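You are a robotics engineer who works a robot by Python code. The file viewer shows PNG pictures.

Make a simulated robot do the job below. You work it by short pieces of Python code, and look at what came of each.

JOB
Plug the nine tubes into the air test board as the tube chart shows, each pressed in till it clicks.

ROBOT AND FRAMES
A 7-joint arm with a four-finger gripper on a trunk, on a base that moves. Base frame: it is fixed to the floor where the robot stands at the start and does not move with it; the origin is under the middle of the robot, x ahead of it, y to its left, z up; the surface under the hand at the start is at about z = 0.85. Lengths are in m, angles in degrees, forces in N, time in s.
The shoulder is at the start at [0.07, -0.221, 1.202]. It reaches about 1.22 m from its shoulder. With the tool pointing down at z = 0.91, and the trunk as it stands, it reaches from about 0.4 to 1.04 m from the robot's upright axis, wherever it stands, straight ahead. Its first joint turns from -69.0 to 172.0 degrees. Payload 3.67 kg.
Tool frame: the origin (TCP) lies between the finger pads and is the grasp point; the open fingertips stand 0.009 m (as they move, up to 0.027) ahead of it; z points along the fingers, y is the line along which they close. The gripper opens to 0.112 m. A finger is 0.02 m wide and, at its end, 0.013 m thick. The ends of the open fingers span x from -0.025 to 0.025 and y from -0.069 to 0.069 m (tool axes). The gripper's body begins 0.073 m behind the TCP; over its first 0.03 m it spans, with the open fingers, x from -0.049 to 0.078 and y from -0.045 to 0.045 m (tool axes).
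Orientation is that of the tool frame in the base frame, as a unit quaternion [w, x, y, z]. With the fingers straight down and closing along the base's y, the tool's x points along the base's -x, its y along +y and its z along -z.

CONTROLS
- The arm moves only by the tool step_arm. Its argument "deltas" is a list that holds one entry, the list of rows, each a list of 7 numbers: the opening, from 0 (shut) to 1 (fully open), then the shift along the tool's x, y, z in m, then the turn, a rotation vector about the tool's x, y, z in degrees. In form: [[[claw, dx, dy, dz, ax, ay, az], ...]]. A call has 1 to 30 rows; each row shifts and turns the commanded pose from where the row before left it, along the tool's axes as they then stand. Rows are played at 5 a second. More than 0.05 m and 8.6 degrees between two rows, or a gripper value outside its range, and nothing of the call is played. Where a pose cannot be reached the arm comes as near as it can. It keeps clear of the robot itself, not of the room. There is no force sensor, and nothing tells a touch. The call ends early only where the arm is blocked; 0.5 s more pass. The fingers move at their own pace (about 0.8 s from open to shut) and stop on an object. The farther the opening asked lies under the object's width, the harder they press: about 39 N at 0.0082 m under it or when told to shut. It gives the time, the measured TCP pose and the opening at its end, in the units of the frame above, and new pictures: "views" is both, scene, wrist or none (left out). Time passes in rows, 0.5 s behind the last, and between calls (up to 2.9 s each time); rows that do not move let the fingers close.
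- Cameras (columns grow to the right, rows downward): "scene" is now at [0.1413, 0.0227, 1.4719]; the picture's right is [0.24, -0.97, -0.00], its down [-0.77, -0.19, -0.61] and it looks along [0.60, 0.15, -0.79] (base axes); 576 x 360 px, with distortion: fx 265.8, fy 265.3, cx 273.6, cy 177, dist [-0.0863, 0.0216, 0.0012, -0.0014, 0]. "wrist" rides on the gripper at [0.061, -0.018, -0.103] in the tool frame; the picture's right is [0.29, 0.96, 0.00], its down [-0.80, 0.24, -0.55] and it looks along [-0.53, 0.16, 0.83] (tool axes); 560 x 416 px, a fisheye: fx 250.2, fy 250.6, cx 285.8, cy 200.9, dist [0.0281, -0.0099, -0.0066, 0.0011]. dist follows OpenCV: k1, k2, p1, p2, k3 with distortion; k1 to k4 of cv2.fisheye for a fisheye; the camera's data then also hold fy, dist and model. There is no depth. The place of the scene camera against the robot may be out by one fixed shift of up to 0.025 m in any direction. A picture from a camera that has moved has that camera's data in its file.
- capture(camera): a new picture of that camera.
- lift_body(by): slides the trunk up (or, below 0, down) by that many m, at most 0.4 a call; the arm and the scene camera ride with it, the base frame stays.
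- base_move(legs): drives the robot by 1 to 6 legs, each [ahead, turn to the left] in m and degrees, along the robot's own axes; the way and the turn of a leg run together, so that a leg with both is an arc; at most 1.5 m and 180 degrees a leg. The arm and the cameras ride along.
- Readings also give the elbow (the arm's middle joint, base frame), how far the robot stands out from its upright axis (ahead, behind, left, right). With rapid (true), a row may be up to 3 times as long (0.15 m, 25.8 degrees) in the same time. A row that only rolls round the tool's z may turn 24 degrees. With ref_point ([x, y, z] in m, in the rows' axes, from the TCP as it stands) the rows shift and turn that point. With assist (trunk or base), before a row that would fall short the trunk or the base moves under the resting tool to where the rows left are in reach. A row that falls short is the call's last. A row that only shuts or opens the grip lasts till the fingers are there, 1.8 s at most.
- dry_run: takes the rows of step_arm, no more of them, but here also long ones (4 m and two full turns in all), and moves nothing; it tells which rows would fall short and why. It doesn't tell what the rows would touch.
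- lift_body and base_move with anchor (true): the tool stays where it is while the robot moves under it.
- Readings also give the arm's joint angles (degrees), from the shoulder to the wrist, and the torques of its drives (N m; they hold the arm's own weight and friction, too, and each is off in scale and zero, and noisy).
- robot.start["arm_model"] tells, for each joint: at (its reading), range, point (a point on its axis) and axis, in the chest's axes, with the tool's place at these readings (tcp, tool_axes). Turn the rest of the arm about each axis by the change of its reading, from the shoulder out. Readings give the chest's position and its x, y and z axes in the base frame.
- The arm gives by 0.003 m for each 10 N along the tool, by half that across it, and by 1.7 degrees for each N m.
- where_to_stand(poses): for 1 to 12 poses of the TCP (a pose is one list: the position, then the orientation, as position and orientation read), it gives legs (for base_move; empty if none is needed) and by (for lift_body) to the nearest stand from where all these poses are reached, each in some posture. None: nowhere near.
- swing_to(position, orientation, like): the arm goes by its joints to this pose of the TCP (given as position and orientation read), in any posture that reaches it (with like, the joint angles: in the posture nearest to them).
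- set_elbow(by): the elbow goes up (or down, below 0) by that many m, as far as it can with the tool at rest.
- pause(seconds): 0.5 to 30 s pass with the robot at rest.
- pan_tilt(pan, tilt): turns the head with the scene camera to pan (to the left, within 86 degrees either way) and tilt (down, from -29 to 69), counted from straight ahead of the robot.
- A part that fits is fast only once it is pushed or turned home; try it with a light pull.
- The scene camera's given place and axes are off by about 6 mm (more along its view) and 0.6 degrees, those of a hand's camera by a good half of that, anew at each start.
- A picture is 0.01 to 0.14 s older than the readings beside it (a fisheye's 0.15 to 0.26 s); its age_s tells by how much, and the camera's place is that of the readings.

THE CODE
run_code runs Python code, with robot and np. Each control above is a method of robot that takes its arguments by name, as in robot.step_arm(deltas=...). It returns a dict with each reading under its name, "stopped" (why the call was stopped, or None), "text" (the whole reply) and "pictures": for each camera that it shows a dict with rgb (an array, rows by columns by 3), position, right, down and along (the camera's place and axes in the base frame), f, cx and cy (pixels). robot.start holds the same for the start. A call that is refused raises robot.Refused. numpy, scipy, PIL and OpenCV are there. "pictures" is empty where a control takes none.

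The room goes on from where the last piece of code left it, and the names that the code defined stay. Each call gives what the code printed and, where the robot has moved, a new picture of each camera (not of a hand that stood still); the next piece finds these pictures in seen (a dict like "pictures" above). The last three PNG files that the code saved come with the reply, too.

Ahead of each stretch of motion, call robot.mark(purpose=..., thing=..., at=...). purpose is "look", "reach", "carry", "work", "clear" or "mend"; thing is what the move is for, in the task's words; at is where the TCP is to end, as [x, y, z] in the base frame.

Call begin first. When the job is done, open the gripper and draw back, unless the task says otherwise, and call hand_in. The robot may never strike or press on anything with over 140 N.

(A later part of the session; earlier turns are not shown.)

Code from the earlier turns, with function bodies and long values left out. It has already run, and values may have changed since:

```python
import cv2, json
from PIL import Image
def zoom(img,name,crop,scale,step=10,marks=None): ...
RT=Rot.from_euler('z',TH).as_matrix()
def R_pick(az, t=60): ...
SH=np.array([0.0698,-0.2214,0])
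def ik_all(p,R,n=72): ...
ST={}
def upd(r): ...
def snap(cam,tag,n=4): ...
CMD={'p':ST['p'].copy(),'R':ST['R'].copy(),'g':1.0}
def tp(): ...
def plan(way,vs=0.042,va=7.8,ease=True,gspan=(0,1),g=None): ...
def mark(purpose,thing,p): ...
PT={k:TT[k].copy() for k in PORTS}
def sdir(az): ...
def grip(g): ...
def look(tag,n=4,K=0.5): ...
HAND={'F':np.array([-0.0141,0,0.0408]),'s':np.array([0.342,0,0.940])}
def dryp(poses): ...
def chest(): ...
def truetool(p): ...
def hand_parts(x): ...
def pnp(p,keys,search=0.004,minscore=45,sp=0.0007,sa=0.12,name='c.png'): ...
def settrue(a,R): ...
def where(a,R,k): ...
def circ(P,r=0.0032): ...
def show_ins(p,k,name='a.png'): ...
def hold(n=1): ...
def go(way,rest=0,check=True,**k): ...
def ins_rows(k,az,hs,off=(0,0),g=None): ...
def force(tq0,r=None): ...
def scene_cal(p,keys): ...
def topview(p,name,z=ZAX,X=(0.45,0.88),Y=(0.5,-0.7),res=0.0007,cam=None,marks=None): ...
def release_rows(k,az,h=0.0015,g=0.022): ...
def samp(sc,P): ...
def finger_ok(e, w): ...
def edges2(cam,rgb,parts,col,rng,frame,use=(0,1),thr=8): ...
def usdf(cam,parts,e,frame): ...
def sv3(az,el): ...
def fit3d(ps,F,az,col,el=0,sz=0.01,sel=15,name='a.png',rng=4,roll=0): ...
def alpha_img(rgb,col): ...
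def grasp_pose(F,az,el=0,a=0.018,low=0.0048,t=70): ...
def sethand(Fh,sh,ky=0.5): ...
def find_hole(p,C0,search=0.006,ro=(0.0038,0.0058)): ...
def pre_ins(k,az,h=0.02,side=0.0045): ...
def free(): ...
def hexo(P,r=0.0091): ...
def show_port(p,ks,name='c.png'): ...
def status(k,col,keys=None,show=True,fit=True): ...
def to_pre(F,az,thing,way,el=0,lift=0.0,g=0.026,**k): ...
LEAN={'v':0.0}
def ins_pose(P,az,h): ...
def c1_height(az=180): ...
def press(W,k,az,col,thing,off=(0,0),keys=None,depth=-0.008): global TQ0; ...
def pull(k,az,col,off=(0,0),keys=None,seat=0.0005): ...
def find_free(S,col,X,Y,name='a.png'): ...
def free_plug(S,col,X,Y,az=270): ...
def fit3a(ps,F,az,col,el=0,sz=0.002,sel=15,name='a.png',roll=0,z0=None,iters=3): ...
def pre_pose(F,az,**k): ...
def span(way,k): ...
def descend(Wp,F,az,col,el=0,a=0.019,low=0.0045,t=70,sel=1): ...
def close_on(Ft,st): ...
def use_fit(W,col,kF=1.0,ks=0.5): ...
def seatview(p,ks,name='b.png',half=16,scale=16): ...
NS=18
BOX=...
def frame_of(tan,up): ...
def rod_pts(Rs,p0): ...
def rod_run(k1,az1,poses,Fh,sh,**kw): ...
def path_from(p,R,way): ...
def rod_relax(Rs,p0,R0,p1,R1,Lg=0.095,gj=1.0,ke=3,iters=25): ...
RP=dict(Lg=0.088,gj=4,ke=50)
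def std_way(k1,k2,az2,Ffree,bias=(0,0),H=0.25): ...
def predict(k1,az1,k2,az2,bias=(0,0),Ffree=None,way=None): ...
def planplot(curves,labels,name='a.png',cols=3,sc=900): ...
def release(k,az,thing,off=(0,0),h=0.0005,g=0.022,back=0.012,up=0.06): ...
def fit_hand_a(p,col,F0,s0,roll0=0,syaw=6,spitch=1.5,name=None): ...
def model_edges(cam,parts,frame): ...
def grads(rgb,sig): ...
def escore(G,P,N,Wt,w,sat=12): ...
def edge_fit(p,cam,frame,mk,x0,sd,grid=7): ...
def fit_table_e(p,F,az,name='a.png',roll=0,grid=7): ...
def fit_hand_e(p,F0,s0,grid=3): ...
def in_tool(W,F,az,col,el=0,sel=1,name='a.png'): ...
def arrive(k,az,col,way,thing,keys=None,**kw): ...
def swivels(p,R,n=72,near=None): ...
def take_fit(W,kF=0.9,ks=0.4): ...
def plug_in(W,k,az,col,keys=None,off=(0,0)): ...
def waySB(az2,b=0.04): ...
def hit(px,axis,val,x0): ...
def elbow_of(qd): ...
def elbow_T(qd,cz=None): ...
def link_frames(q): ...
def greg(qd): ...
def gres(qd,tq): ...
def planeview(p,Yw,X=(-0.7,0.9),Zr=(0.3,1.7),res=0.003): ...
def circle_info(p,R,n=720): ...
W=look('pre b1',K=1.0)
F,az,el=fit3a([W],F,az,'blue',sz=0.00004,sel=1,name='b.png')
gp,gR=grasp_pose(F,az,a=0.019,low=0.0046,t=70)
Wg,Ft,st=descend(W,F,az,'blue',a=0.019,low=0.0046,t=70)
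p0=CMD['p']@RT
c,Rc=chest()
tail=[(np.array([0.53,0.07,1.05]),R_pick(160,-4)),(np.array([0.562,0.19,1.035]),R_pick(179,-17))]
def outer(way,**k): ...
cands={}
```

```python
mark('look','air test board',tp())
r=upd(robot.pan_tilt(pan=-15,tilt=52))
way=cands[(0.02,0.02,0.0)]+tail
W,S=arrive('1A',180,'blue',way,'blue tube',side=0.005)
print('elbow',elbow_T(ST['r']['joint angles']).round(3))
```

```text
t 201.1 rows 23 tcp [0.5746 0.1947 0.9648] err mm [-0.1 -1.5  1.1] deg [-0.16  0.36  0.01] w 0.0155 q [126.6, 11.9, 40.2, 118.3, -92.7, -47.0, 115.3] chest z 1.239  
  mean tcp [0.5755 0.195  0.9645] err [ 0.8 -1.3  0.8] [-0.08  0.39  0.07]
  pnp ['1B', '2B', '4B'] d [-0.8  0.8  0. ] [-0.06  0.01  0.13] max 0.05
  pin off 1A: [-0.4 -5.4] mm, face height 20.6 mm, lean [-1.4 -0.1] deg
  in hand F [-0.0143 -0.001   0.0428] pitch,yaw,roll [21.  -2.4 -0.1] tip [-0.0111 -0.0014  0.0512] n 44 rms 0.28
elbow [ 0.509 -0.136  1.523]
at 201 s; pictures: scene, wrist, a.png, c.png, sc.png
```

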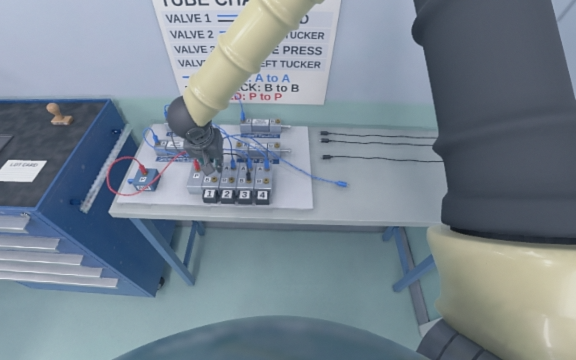

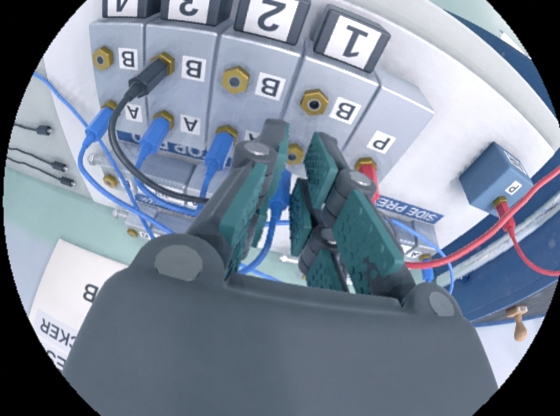

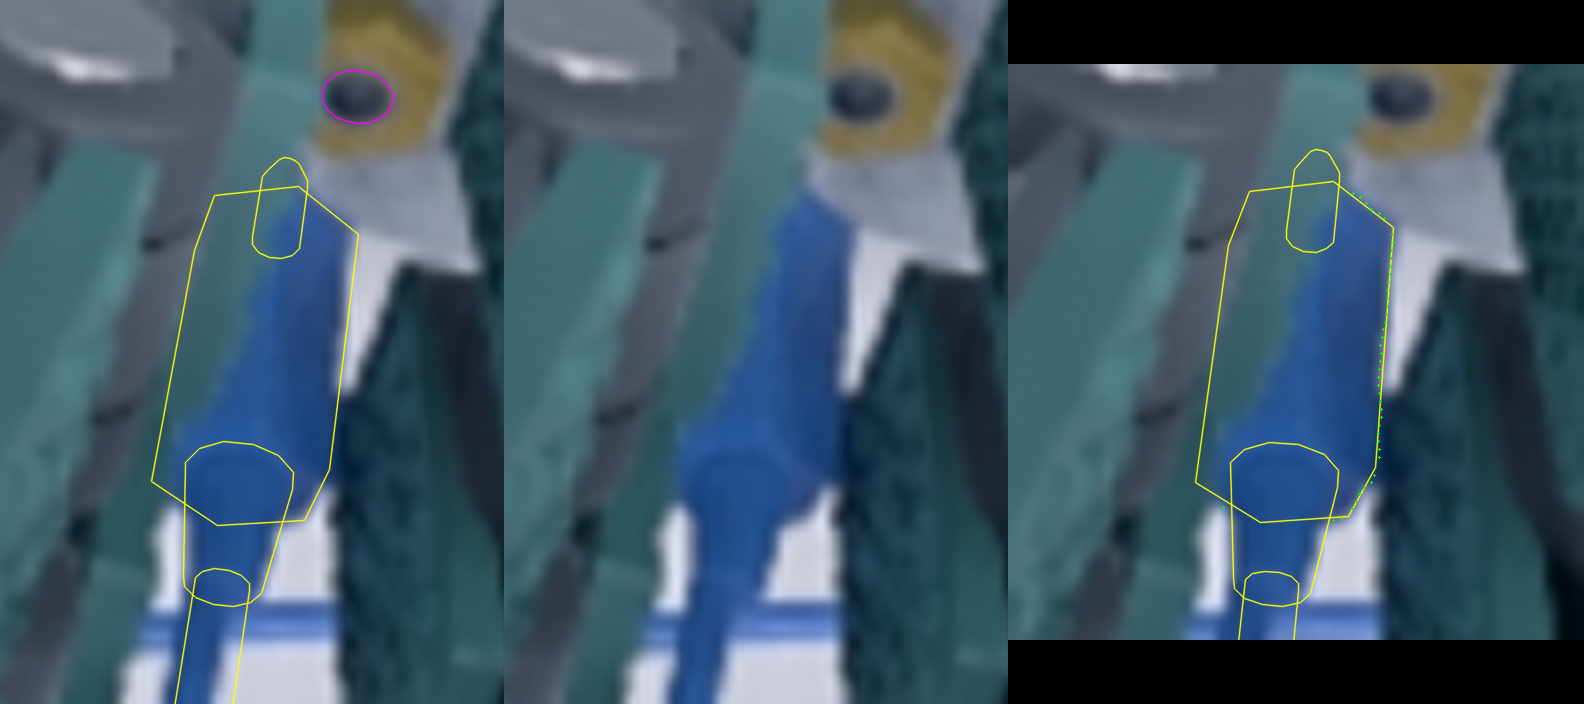

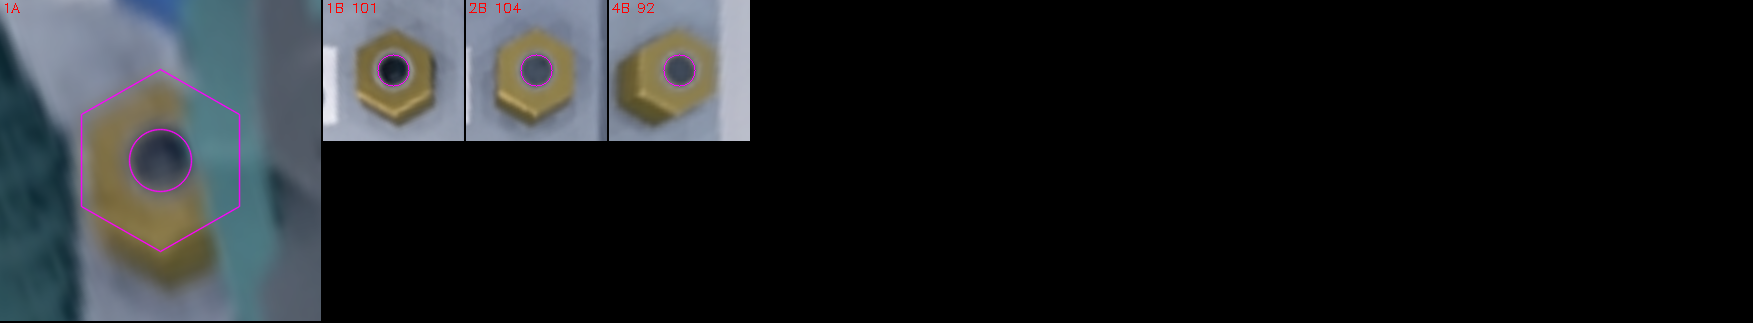

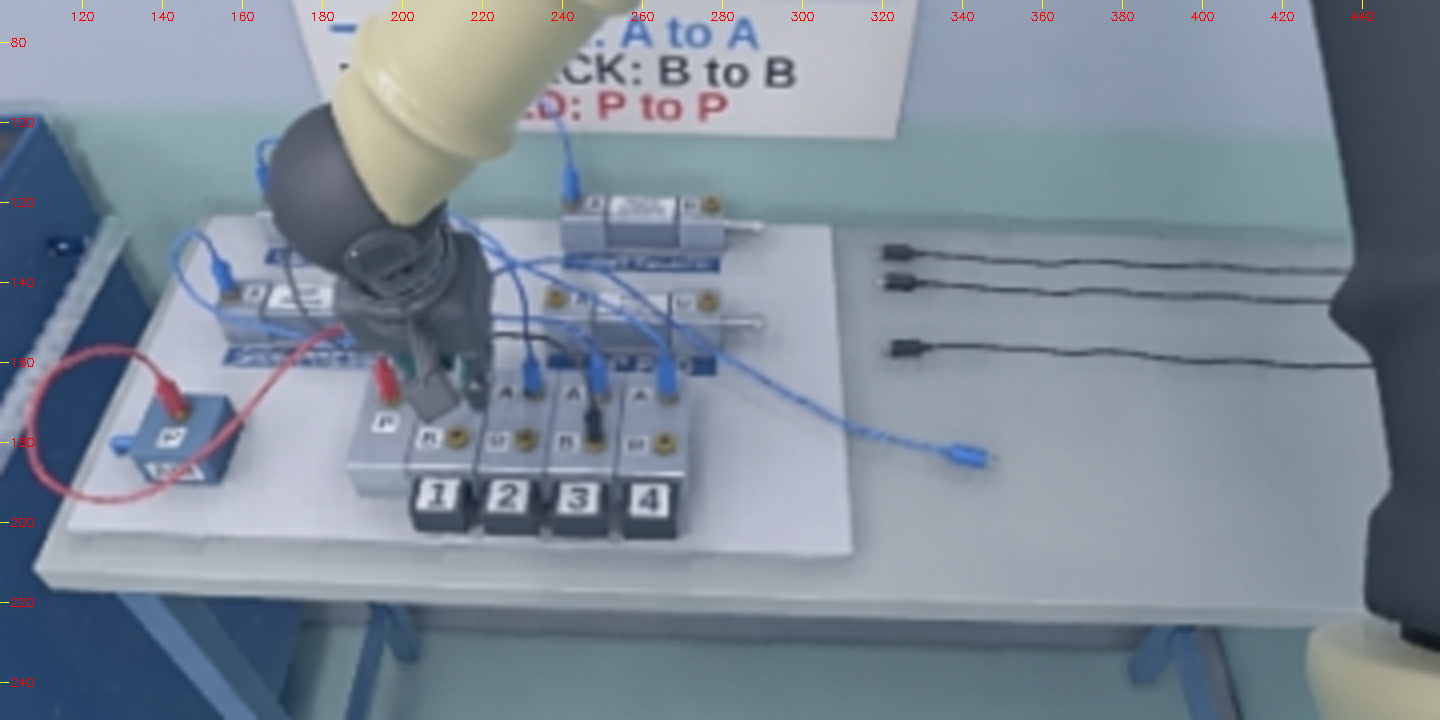

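```python
Fe,se,ime=fit_hand_e(W,HAND['F'],HAND['s'])
W['fit']=(0.5*(W['fit'][0]+Fe),0.5*(W['fit'][1]+se))
take_fit(W); print(HAND)
LEAN['v']=0; LEAN['v']=float(np.clip((0.8-c1_height()[2])/0.73,1,3)); print('lean',LEAN,c1_height())
d=plug_in(W,'1A',180,'blue')
S=snap('scene','1A in'); zoom(S['rgb'],'sc.png',(100,70,460,250),4,20)
F,az=free_plug(S,'blue',(0.52,0.68),(-0.10,-0.30),az=260)
```

```text
in hand(e) F [-0.0145 -0.0003  0.0427] pitch,yaw,roll [20.1  0.4 -0.9] tip [-0.0115 -0.0002  0.0512] score 57.1
{'F': array([-0.01446028, -0.00059165,  0.04272225]), 's': array([ 0.34632079, -0.00697992,  0.93809018])}
lean {'v': 1.0} [-42.36810022   0.57890466   1.82739837]
t 203.3 rows 11 tcp [0.5743 0.2015 0.943 ] err mm [-0.4  0.1  7.3] deg [-0.06 -1.59 -0.42] w 0.0155 q [125.1, 9.4, 38.9, 118.1, -97.9, -46.3, 121.5] chest z 1.2411  
  mean tcp [0.5743 0.2018 0.9432] err [-0.4  0.3  7.4] [-0.06 -1.58 -0.44]
  pnp ['1B', '2B', '4B'] d [-0.4 -0.5  0.2] [ 0.04  0.   -0.01] max 0.04
  >> face off 1A: [ 0.3 -0.4  0.4] mm  force 20.1
t 204.4 rows 5 tcp [0.5756 0.2022 0.9441] err mm [ 0.8  0.7 -3.6] deg [ 0.04 -0.06 -0.22] w 0.0155 q [124.8, 10.6, 39.6, 117.7, -95.8, -46.1, 118.7] chest z 1.2393  
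  mean tcp [0.5758 0.2024 0.944 ] err [ 1.1  0.9 -3.6] [ 0.12  0.07 -0.26]
  pnp ['1B', '2B', '4B'] d [-0.9 -1.1  0.4] [-0.05  0.01 -0.02] max 0.07
  >> face off 1A: [ 0.3 -0.4  0.6] mm  force -7.3
  plug blue [ 0.5862 -0.1903  0.8575] az,el,roll [257.   -0.   -0.3] rms 0.15
at 204 s; pictures: scene, wrist, b.png, sc.png, a.png
```

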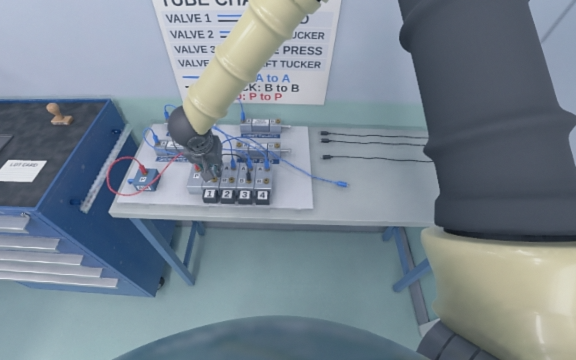

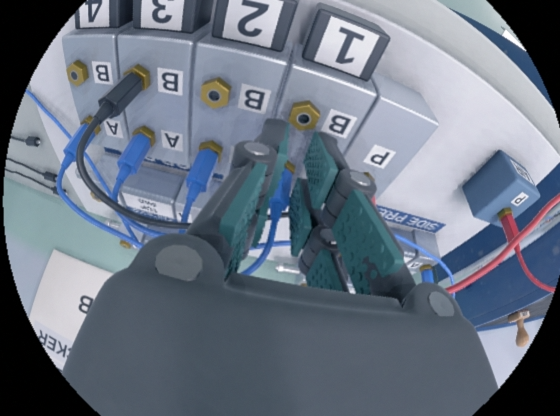

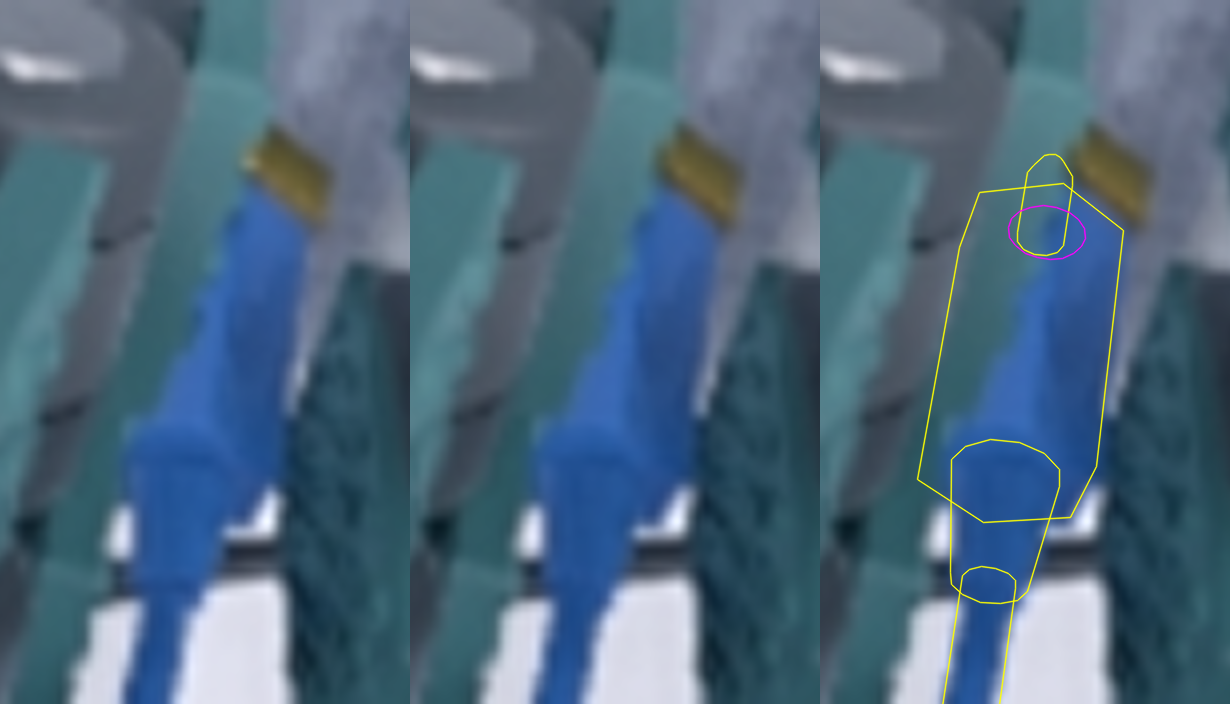

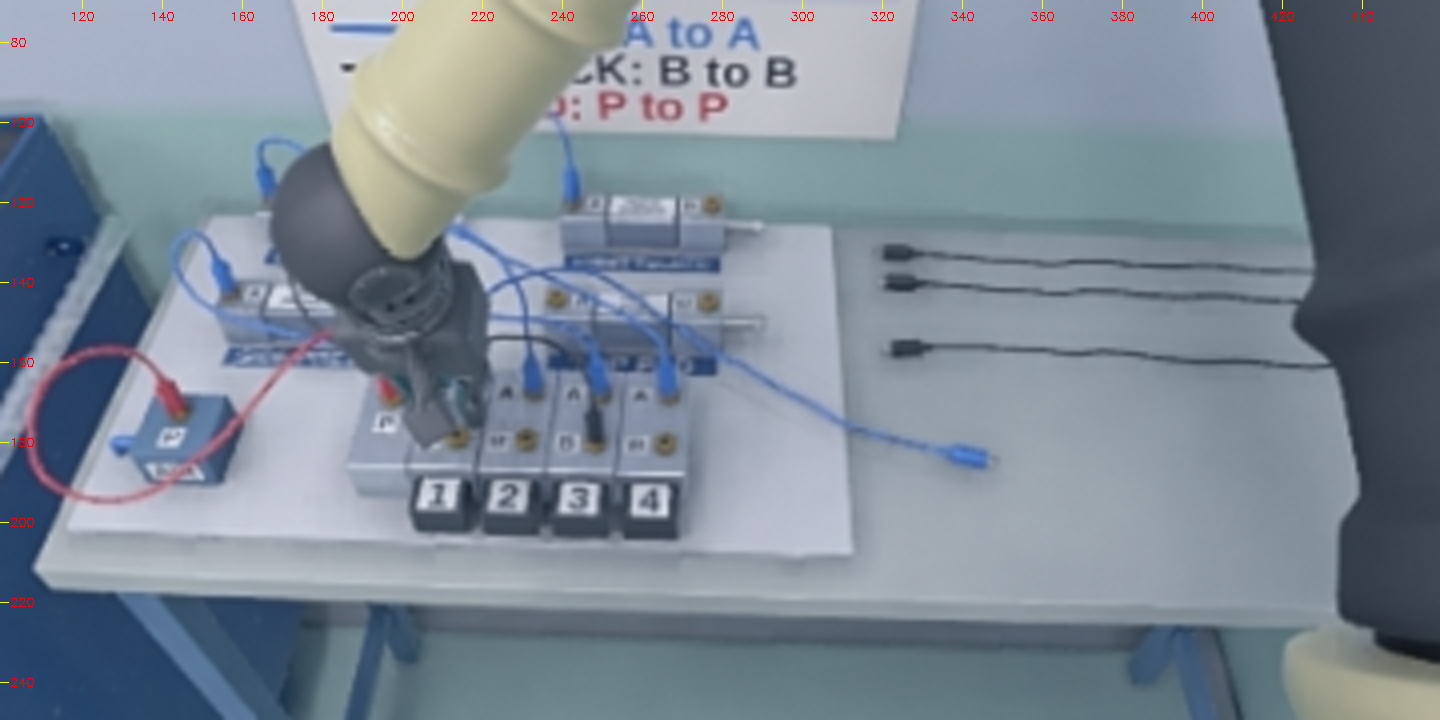

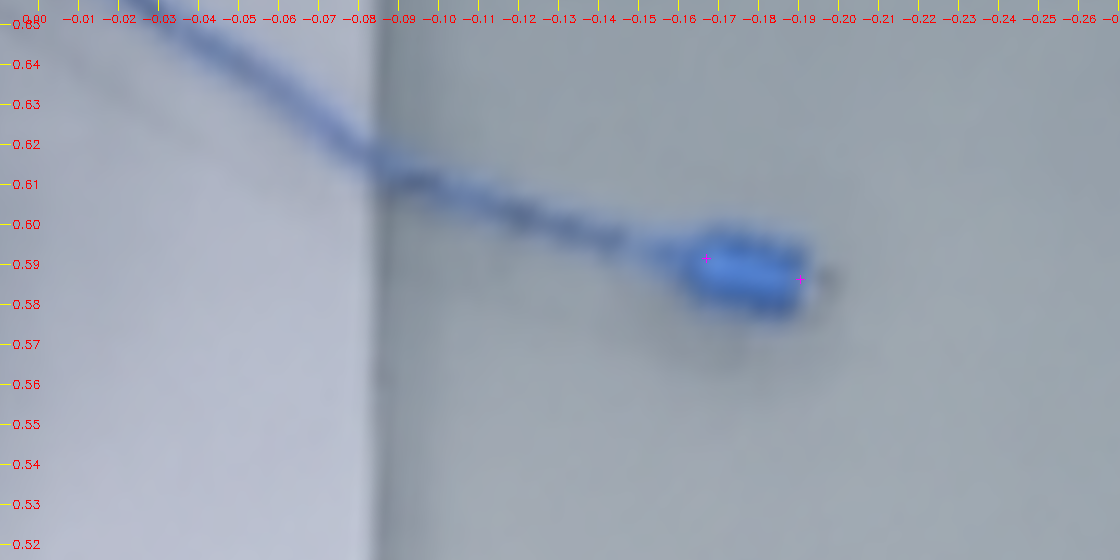

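```python
print(BOX[:8]); print(RP, NS)
Ff=F+np.array([0.002,-0.002,0]); gp,gR=grasp_pose(Ff,az,t=60,a=0.0195); print(gp, gp-0.2215*gR[:,2])
Fh=gR.T@(Ff-gp); sh=gR.T@sdir(az); H0=dict(HAND); HAND.update(F=Fh,s=sh)
def wayTA(az2,off=(0,0),zt=1.17):
    return [(gp+np.array([0.003,0.012,0.04]),R_pick(az,52)),(np.array([0.63,-0.07,1.06]),R_pick(0.7*az+0.3*az2,22)),
            (PT['TA']+np.array([off[0]-0.02,off[1]-0.05,zt-0.908])+0.02*sdir(az2),R_pick(az2,-15)),(PT['TA']+np.array([off[0]*0.3,off[1]*0.3,0.13])+0.032*sdir(az2),R_pick(az2,-29))]
cur=[];lab=[]
for az2,off in [(235,(0,0)),(255,(0,0)),(275,(0,0)),(235,(0.03,0.05)),(255,(0.03,0.05)),(275,(0.03,0.05))]:
    way=wayTA(az2,off)
    o=rod_run('1A',180,path_from(gp,gR,way+[ins_pose(PT['TA'],az2,0)]),HAND['F'],HAND['s'],**RP); n=len(o)
    cur.append([(o[-1],(0,0,0)),(o[int(n*0.45)],(200,150,150)),(o[int(n*0.65)],(150,150,220)),(o[int(n*0.8)],(0,160,0))]); lab.append('az2 %d off %s'%(az2,off))
HAND.update(H0)
planplot(cur,lab,cols=3,sc=850)
```

```text
[((0.532, 0.624), (0.039, 0.278), 0.9015), ((0.5, 0.532), (0.04, 0.23), 0.896), ((0.682, 0.718), (0.012, 0.158), 0.9015), ((0.8, 0.837), (0.012, 0.158), 0.9015), ((0.682, 0.718), (0.28, 0.426), 0.9015), ((0.8, 0.837), (0.28, 0.426), 0.9015), ((0.535, 0.59), (0.39, 0.437), 0.9015), ((0.497, 0.85), (-0.082, 0.47), 0.861)]
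{'Lg': 0.088, 'gj': 4, 'ke': 50} 18
[ 0.5950497  -0.16268763  0.88785205] [0.63806904 0.02425092 0.99860205]
at 204 s; pictures: a.png
```

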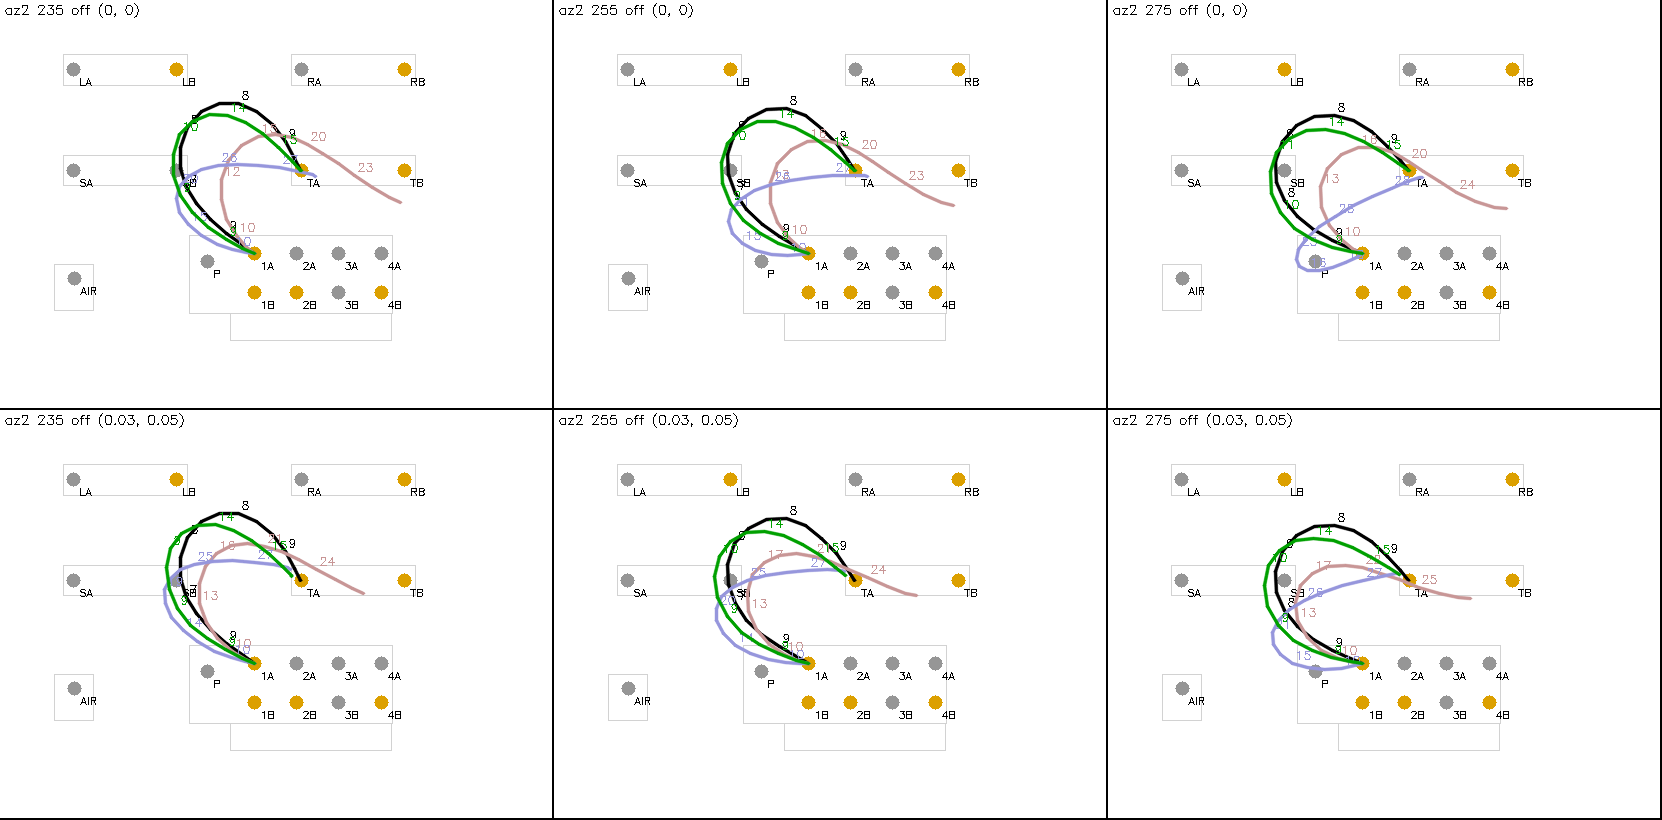

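```python
F=Ff.copy(); az=258
w0=release('1A',180,'blue tube',h=0.001,back=0.012,up=0.06)
way=[w0,(np.array([0.55,0.165,1.05]),R_pick(190,-9)),(np.array([0.57,0.02,1.07]),R_pick(228,20)),(np.array([0.595,-0.10,0.985]),R_pick(az-7,50))]
print(outer(way+[pre_pose(F,az,t=61.5)])[:,0].min())
W,S=to_pre(F,az,'blue tube',way,t=61.5,a=0.0195,low=0.0046)
F,az,el=fit3a([W],F,az,'blue',sz=0.00004,sel=1)
Image.fromarray(cv2.resize(W['rgb'],None,fx=2,fy=2,interpolation=cv2.INTER_CUBIC)).save('b.png')
zoom(S['rgb'],'sc.png',(100,70,460,250),4,20)
```

```text
t 205.4 rows 1 tcp [0.5751 0.2018 0.9445] err mm [ 0.4  0.3 -0.2] deg [ 0.21 -0.34 -0.2 ] w 0.0216 q [124.9, 10.4, 39.4, 117.9, -96.4, -46.2, 119.5] chest z 1.2394  
-0.40900472010699723
t 209.7 rows 20 tcp [ 0.6017 -0.1374  0.917 ] err mm [-0.5 -1.1 -1.1] deg [-0.1  -0.13 -0.22] w 0.0252 q [113.8, 23.3, 28.3, 107.5, -73.0, -97.7, 2.9] chest z 1.2396  
  mean tcp [ 0.6025 -0.1374  0.9171] err [ 0.3 -1.1 -1. ] [-0.18 -0.13 -0.13]
  plug blue [ 0.5896 -0.1909  0.8575] az,el,roll [ 2.577e+02  1.000e-01 -8.300e+00] rms 0.065
at 210 s; pictures: scene, wrist, a.png, b.png, sc.png
```

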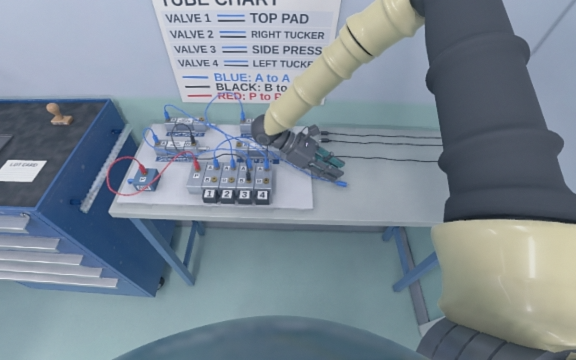

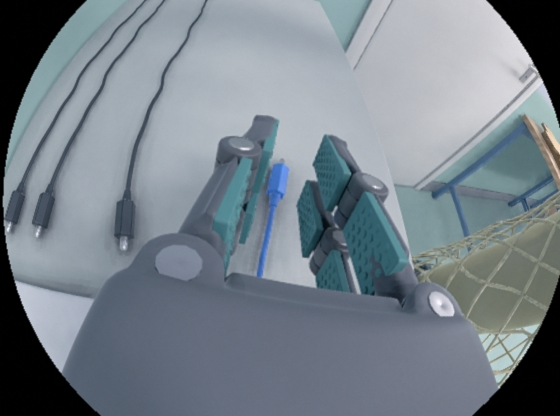

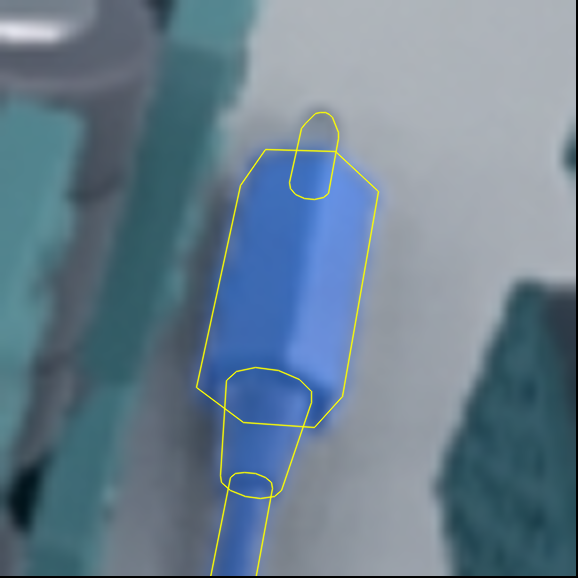

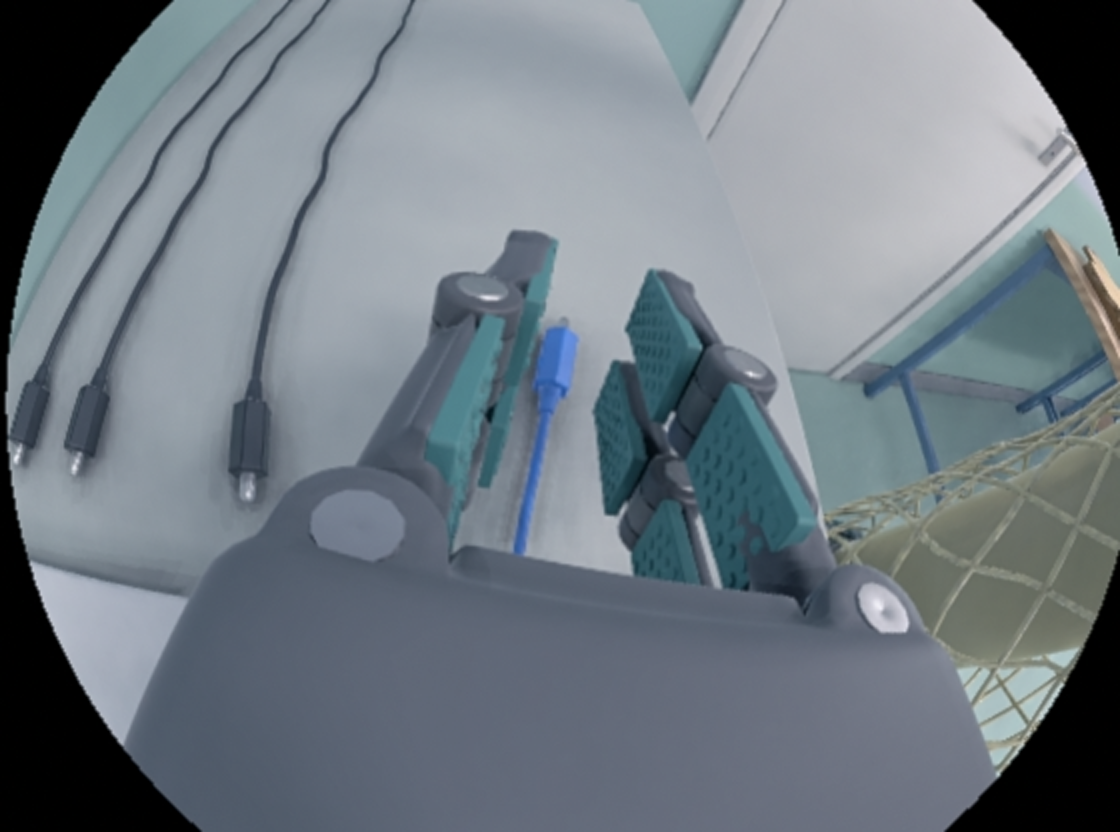

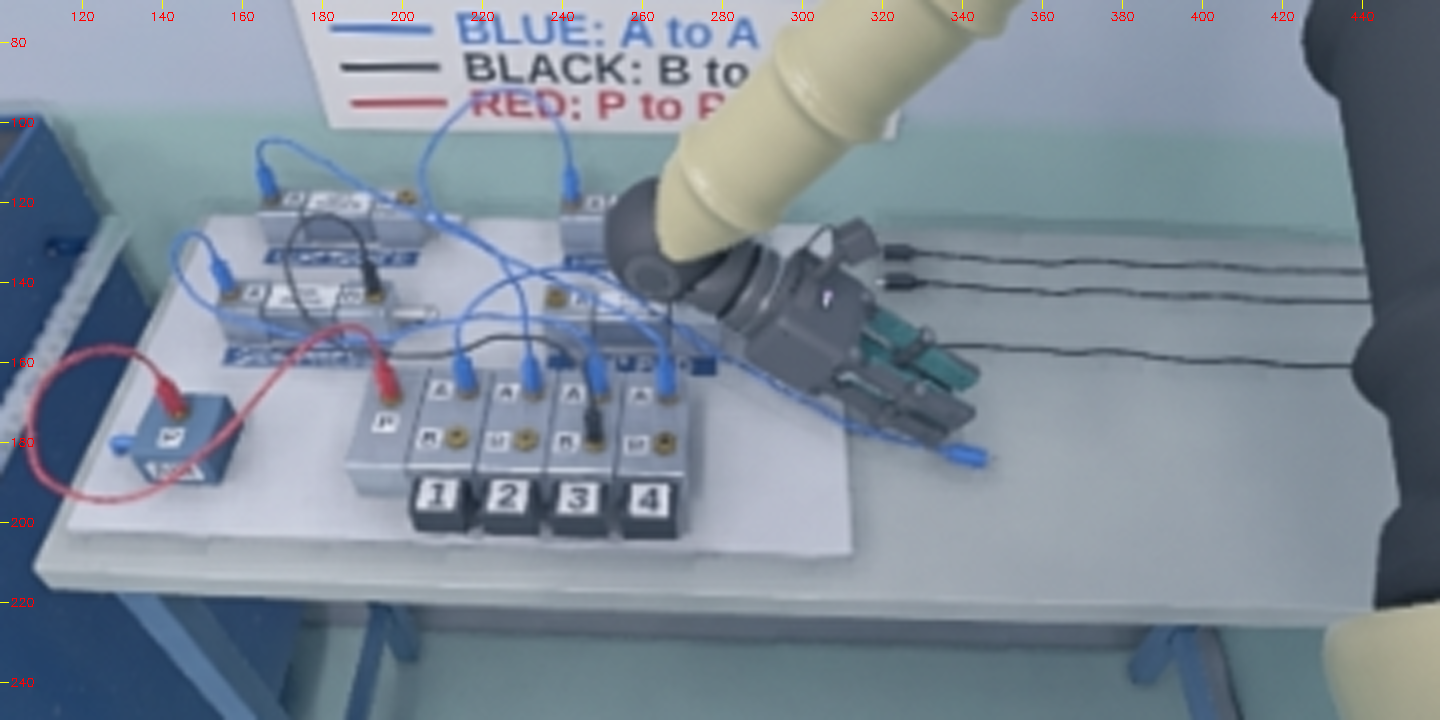

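```python
Wg,Ft,st=descend(W,F,az,'blue',a=0.0195,low=0.0047,t=61.5)
S=snap('scene','at b1 R'); zoom(S['rgb'],'sc.png',(100,70,460,250),4,20)
```

```text
t 211.2 rows 6 tcp [ 0.5942 -0.159   0.8889] err mm [-2.   1.3  1.2] deg [ 0.17 -0.24 -0.09] w 0.0223 q [111.7, 24.6, 26.7, 107.9, -75.3, -95.3, 4.0] chest z 1.2419  
  mean tcp [ 0.5954 -0.16    0.8886] err [-0.9  0.3  0.9] [ 0.18 -0.2  -0.06]
  plug blue [ 0.5899 -0.1906  0.8575] az,el,roll [ 2.586e+02  1.000e-01 -9.000e+00] rms 0.099
  F in tool [-0.012  -0.0007  0.0419] s [ 0.482 -0.017  0.876] C0 z 0.8532
at 211 s; pictures: scene, wrist, a.png, sc.png
```

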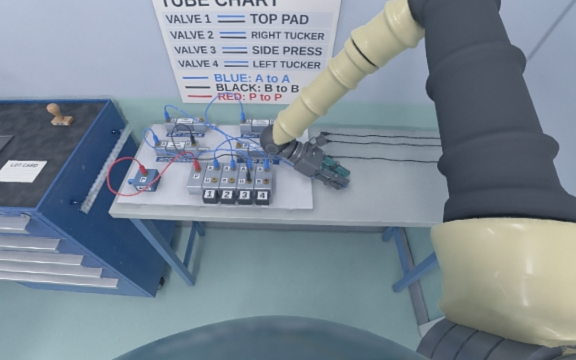

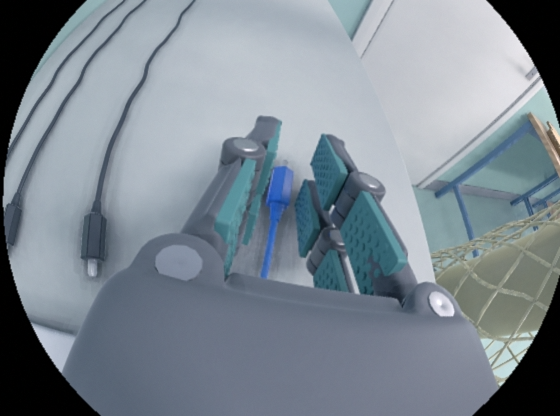

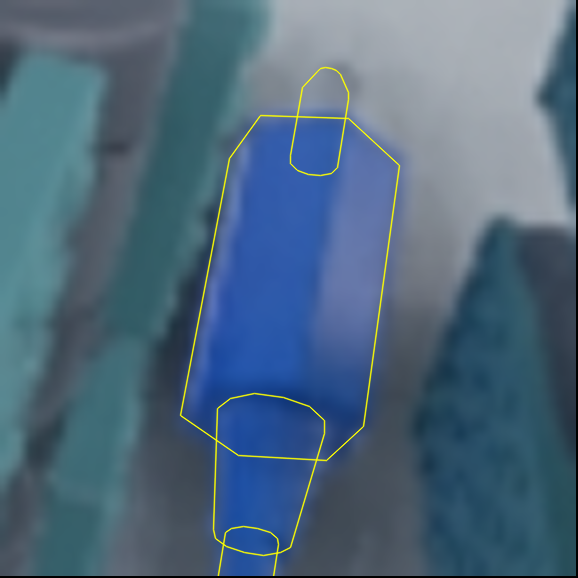

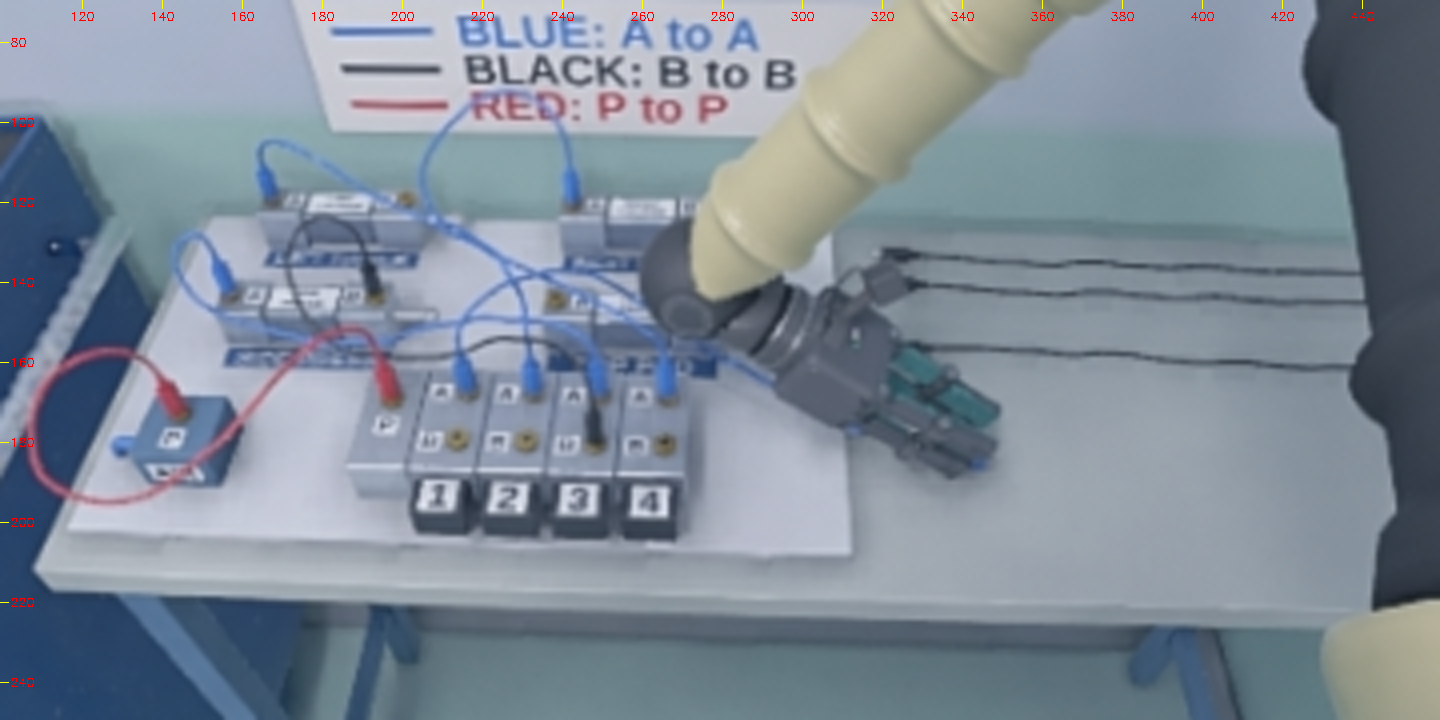

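```python
close_on(Ft,st); p0=CMD['p']@RT; LEAN['v']=1.5; print(c1_height())
def wayTA(az2,zt=1.10):
    return [(p0+np.array([0.003,0.006,0.04]),R_pick(az,52)),(np.array([0.645,-0.08,1.03]),R_pick(0.7*az+0.3*az2,22)),
            (PT['TA']+np.array([0.0,-0.045,zt-0.908])+0.02*sdir(az2),R_pick(az2,-15)),(PT['TA']+np.array([0.004,0.0,0.115])+0.034*sdir(az2),R_pick(az2,-28))]
cur=[];lab=[]
for az2,zt in [(255,1.09),(270,1.09),(280,1.09)]:
    way=wayTA(az2,zt)
    o=rod_run('1A',180,path_from(p0,RT.T@CMD['R'],way+[ins_pose(PT['TA'],az2,0)]),HAND['F'],HAND['s'],**RP); n=len(o)
    cur.append([(o[-1],(0,0,0)),(o[int(n*0.45)],(200,150,150)),(o[int(n*0.65)],(150,150,220)),(o[int(n*0.8)],(0,160,0))]); lab.append('az2 %d'%(az2))
    print(az2,dryp(plan(way+[pre_ins('TA',az2)])),outer(way)[:,0].min())
planplot(cur,lab,cols=3,sc=850)
swivels(*ins_pose(PT['TA'],270,0),n=24)
```

```text
t 211.8 rows 1 tcp [ 0.5945 -0.1592  0.8886] err mm [-1.8  1.2  0.9] deg [ 0.33 -0.21  0.06] w 0.0151 q [111.7, 24.6, 26.7, 107.8, -75.3, -95.3, 3.9] chest z 1.2419  
[-39.5704788    0.1         -3.75410338]
255 every row is in reach -0.458073614594005
270 every row is in reach -0.4584444485814332
280 every row is in reach -0.45940279861844574
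    [ 131.    0.    1.  106.   59.  -30. -126.] [ 0.47 -0.06  1.56]
    [ 130.   12.   10.  106.   32.  -21. -105.] [ 0.5  -0.16  1.54]
    [127.  23.  21. 106. -11. -19. -69.] [ 0.52 -0.24  1.5 ]
    [121.  33.  34. 106. -47. -25. -39.] [ 0.54 -0.32  1.44]
    [111.  42.  49. 106. -67. -35. -26.] [ 0.54 -0.38  1.37]
    [ 97.  48.  69. 106. -80. -47. -21.] [ 0.54 -0.42  1.28]
    [ 80.  50.  91. 106. -89. -59. -19.] [ 0.53 -0.43  1.18]
    [ 63.  47. 114. 106. -98. -72. -20.] [ 0.51 -0.42  1.08]
    [  50.   41.  133.  106. -105.  -84.  -22.] [ 0.49 -0.39  0.99]
    [ 127.  -22.  -20.  106.   85.  -53. -137.] [0.41 0.11 1.51]
    [ 130.  -11.   -9.  106.   74.  -41. -134.] [0.44 0.03 1.54]
    [ -59.  147. -146.  106.  -47.  -25.  -39.] [ 0.54 -0.32  1.44]
at 212 s; pictures: scene, wrist, a.png
```

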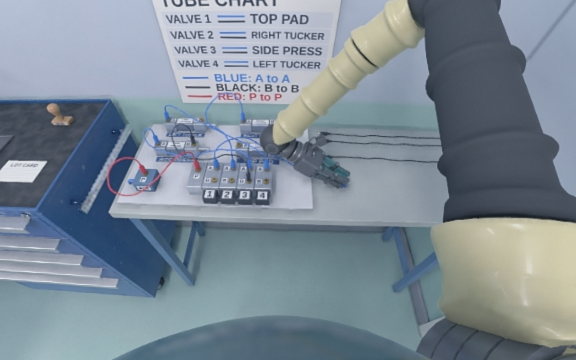

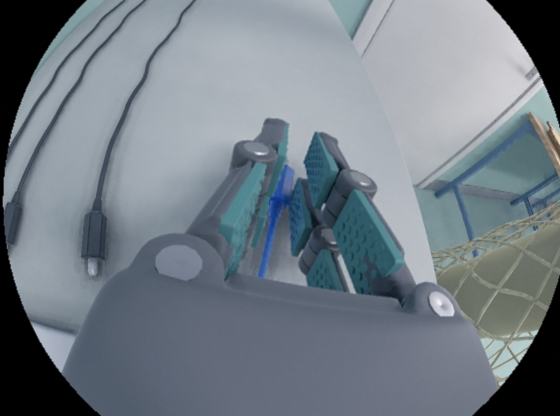

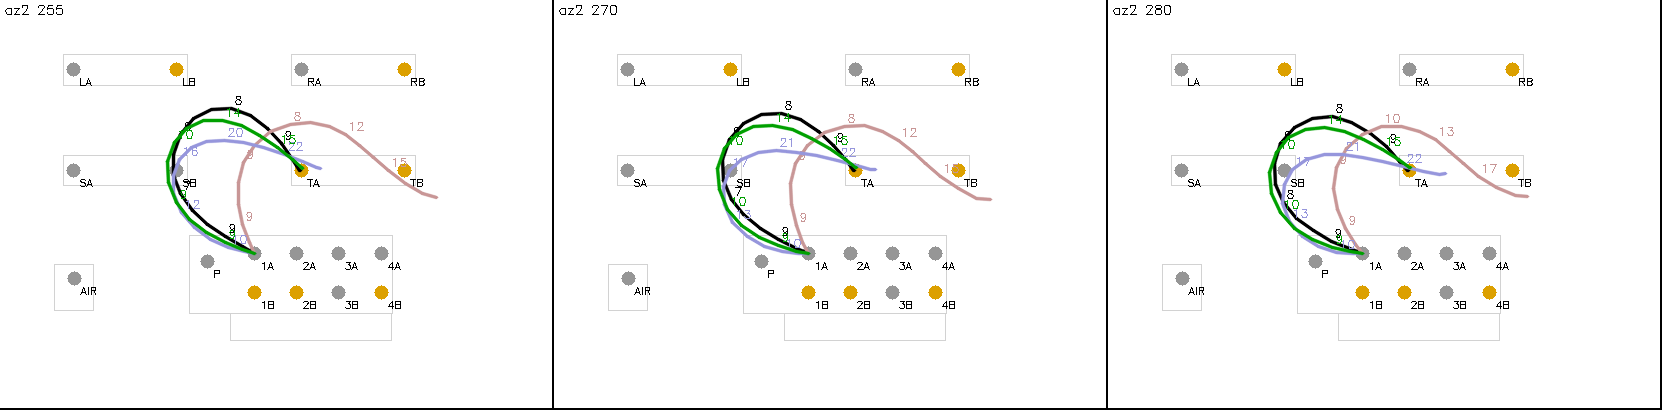

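```python
az2=263; way=wayTA(az2,1.11); way[1]=(np.array([0.64,-0.09,1.05]),way[1][1])
W,S=arrive('TA',az2,'blue',way,'blue tube',side=0.0055)
```

```text
t 215.7 rows 17 tcp [0.6995 0.1168 0.9632] err mm [-1.9  0.7  3.1] deg [ 0.48 -0.3  -0.08] w 0.0151 q [111.1, 43.9, 52.5, 108.1, -75.8, -37.0, -12.1] chest z 1.2405  
  mean tcp [0.7    0.1167 0.9628] err [-1.4  0.6  2.8] [ 0.44 -0.33 -0.02]
  pnp ['1B', '4B'] d [-0.5 -0.6  1.1] [-0.12  0.02 -0.09] max 0.06
  pin off TA: [ 3.9 -0.8] mm, face height 23.8 mm, lean [ 0.1 -1.2] deg
  in hand F [-0.011   0.      0.0422] pitch,yaw,roll [29.2  0.  -0.4] tip [-0.0066  0.      0.0501] n 46 rms 0.27
at 216 s; pictures: scene, wrist, a.png, c.png, sc.png
```

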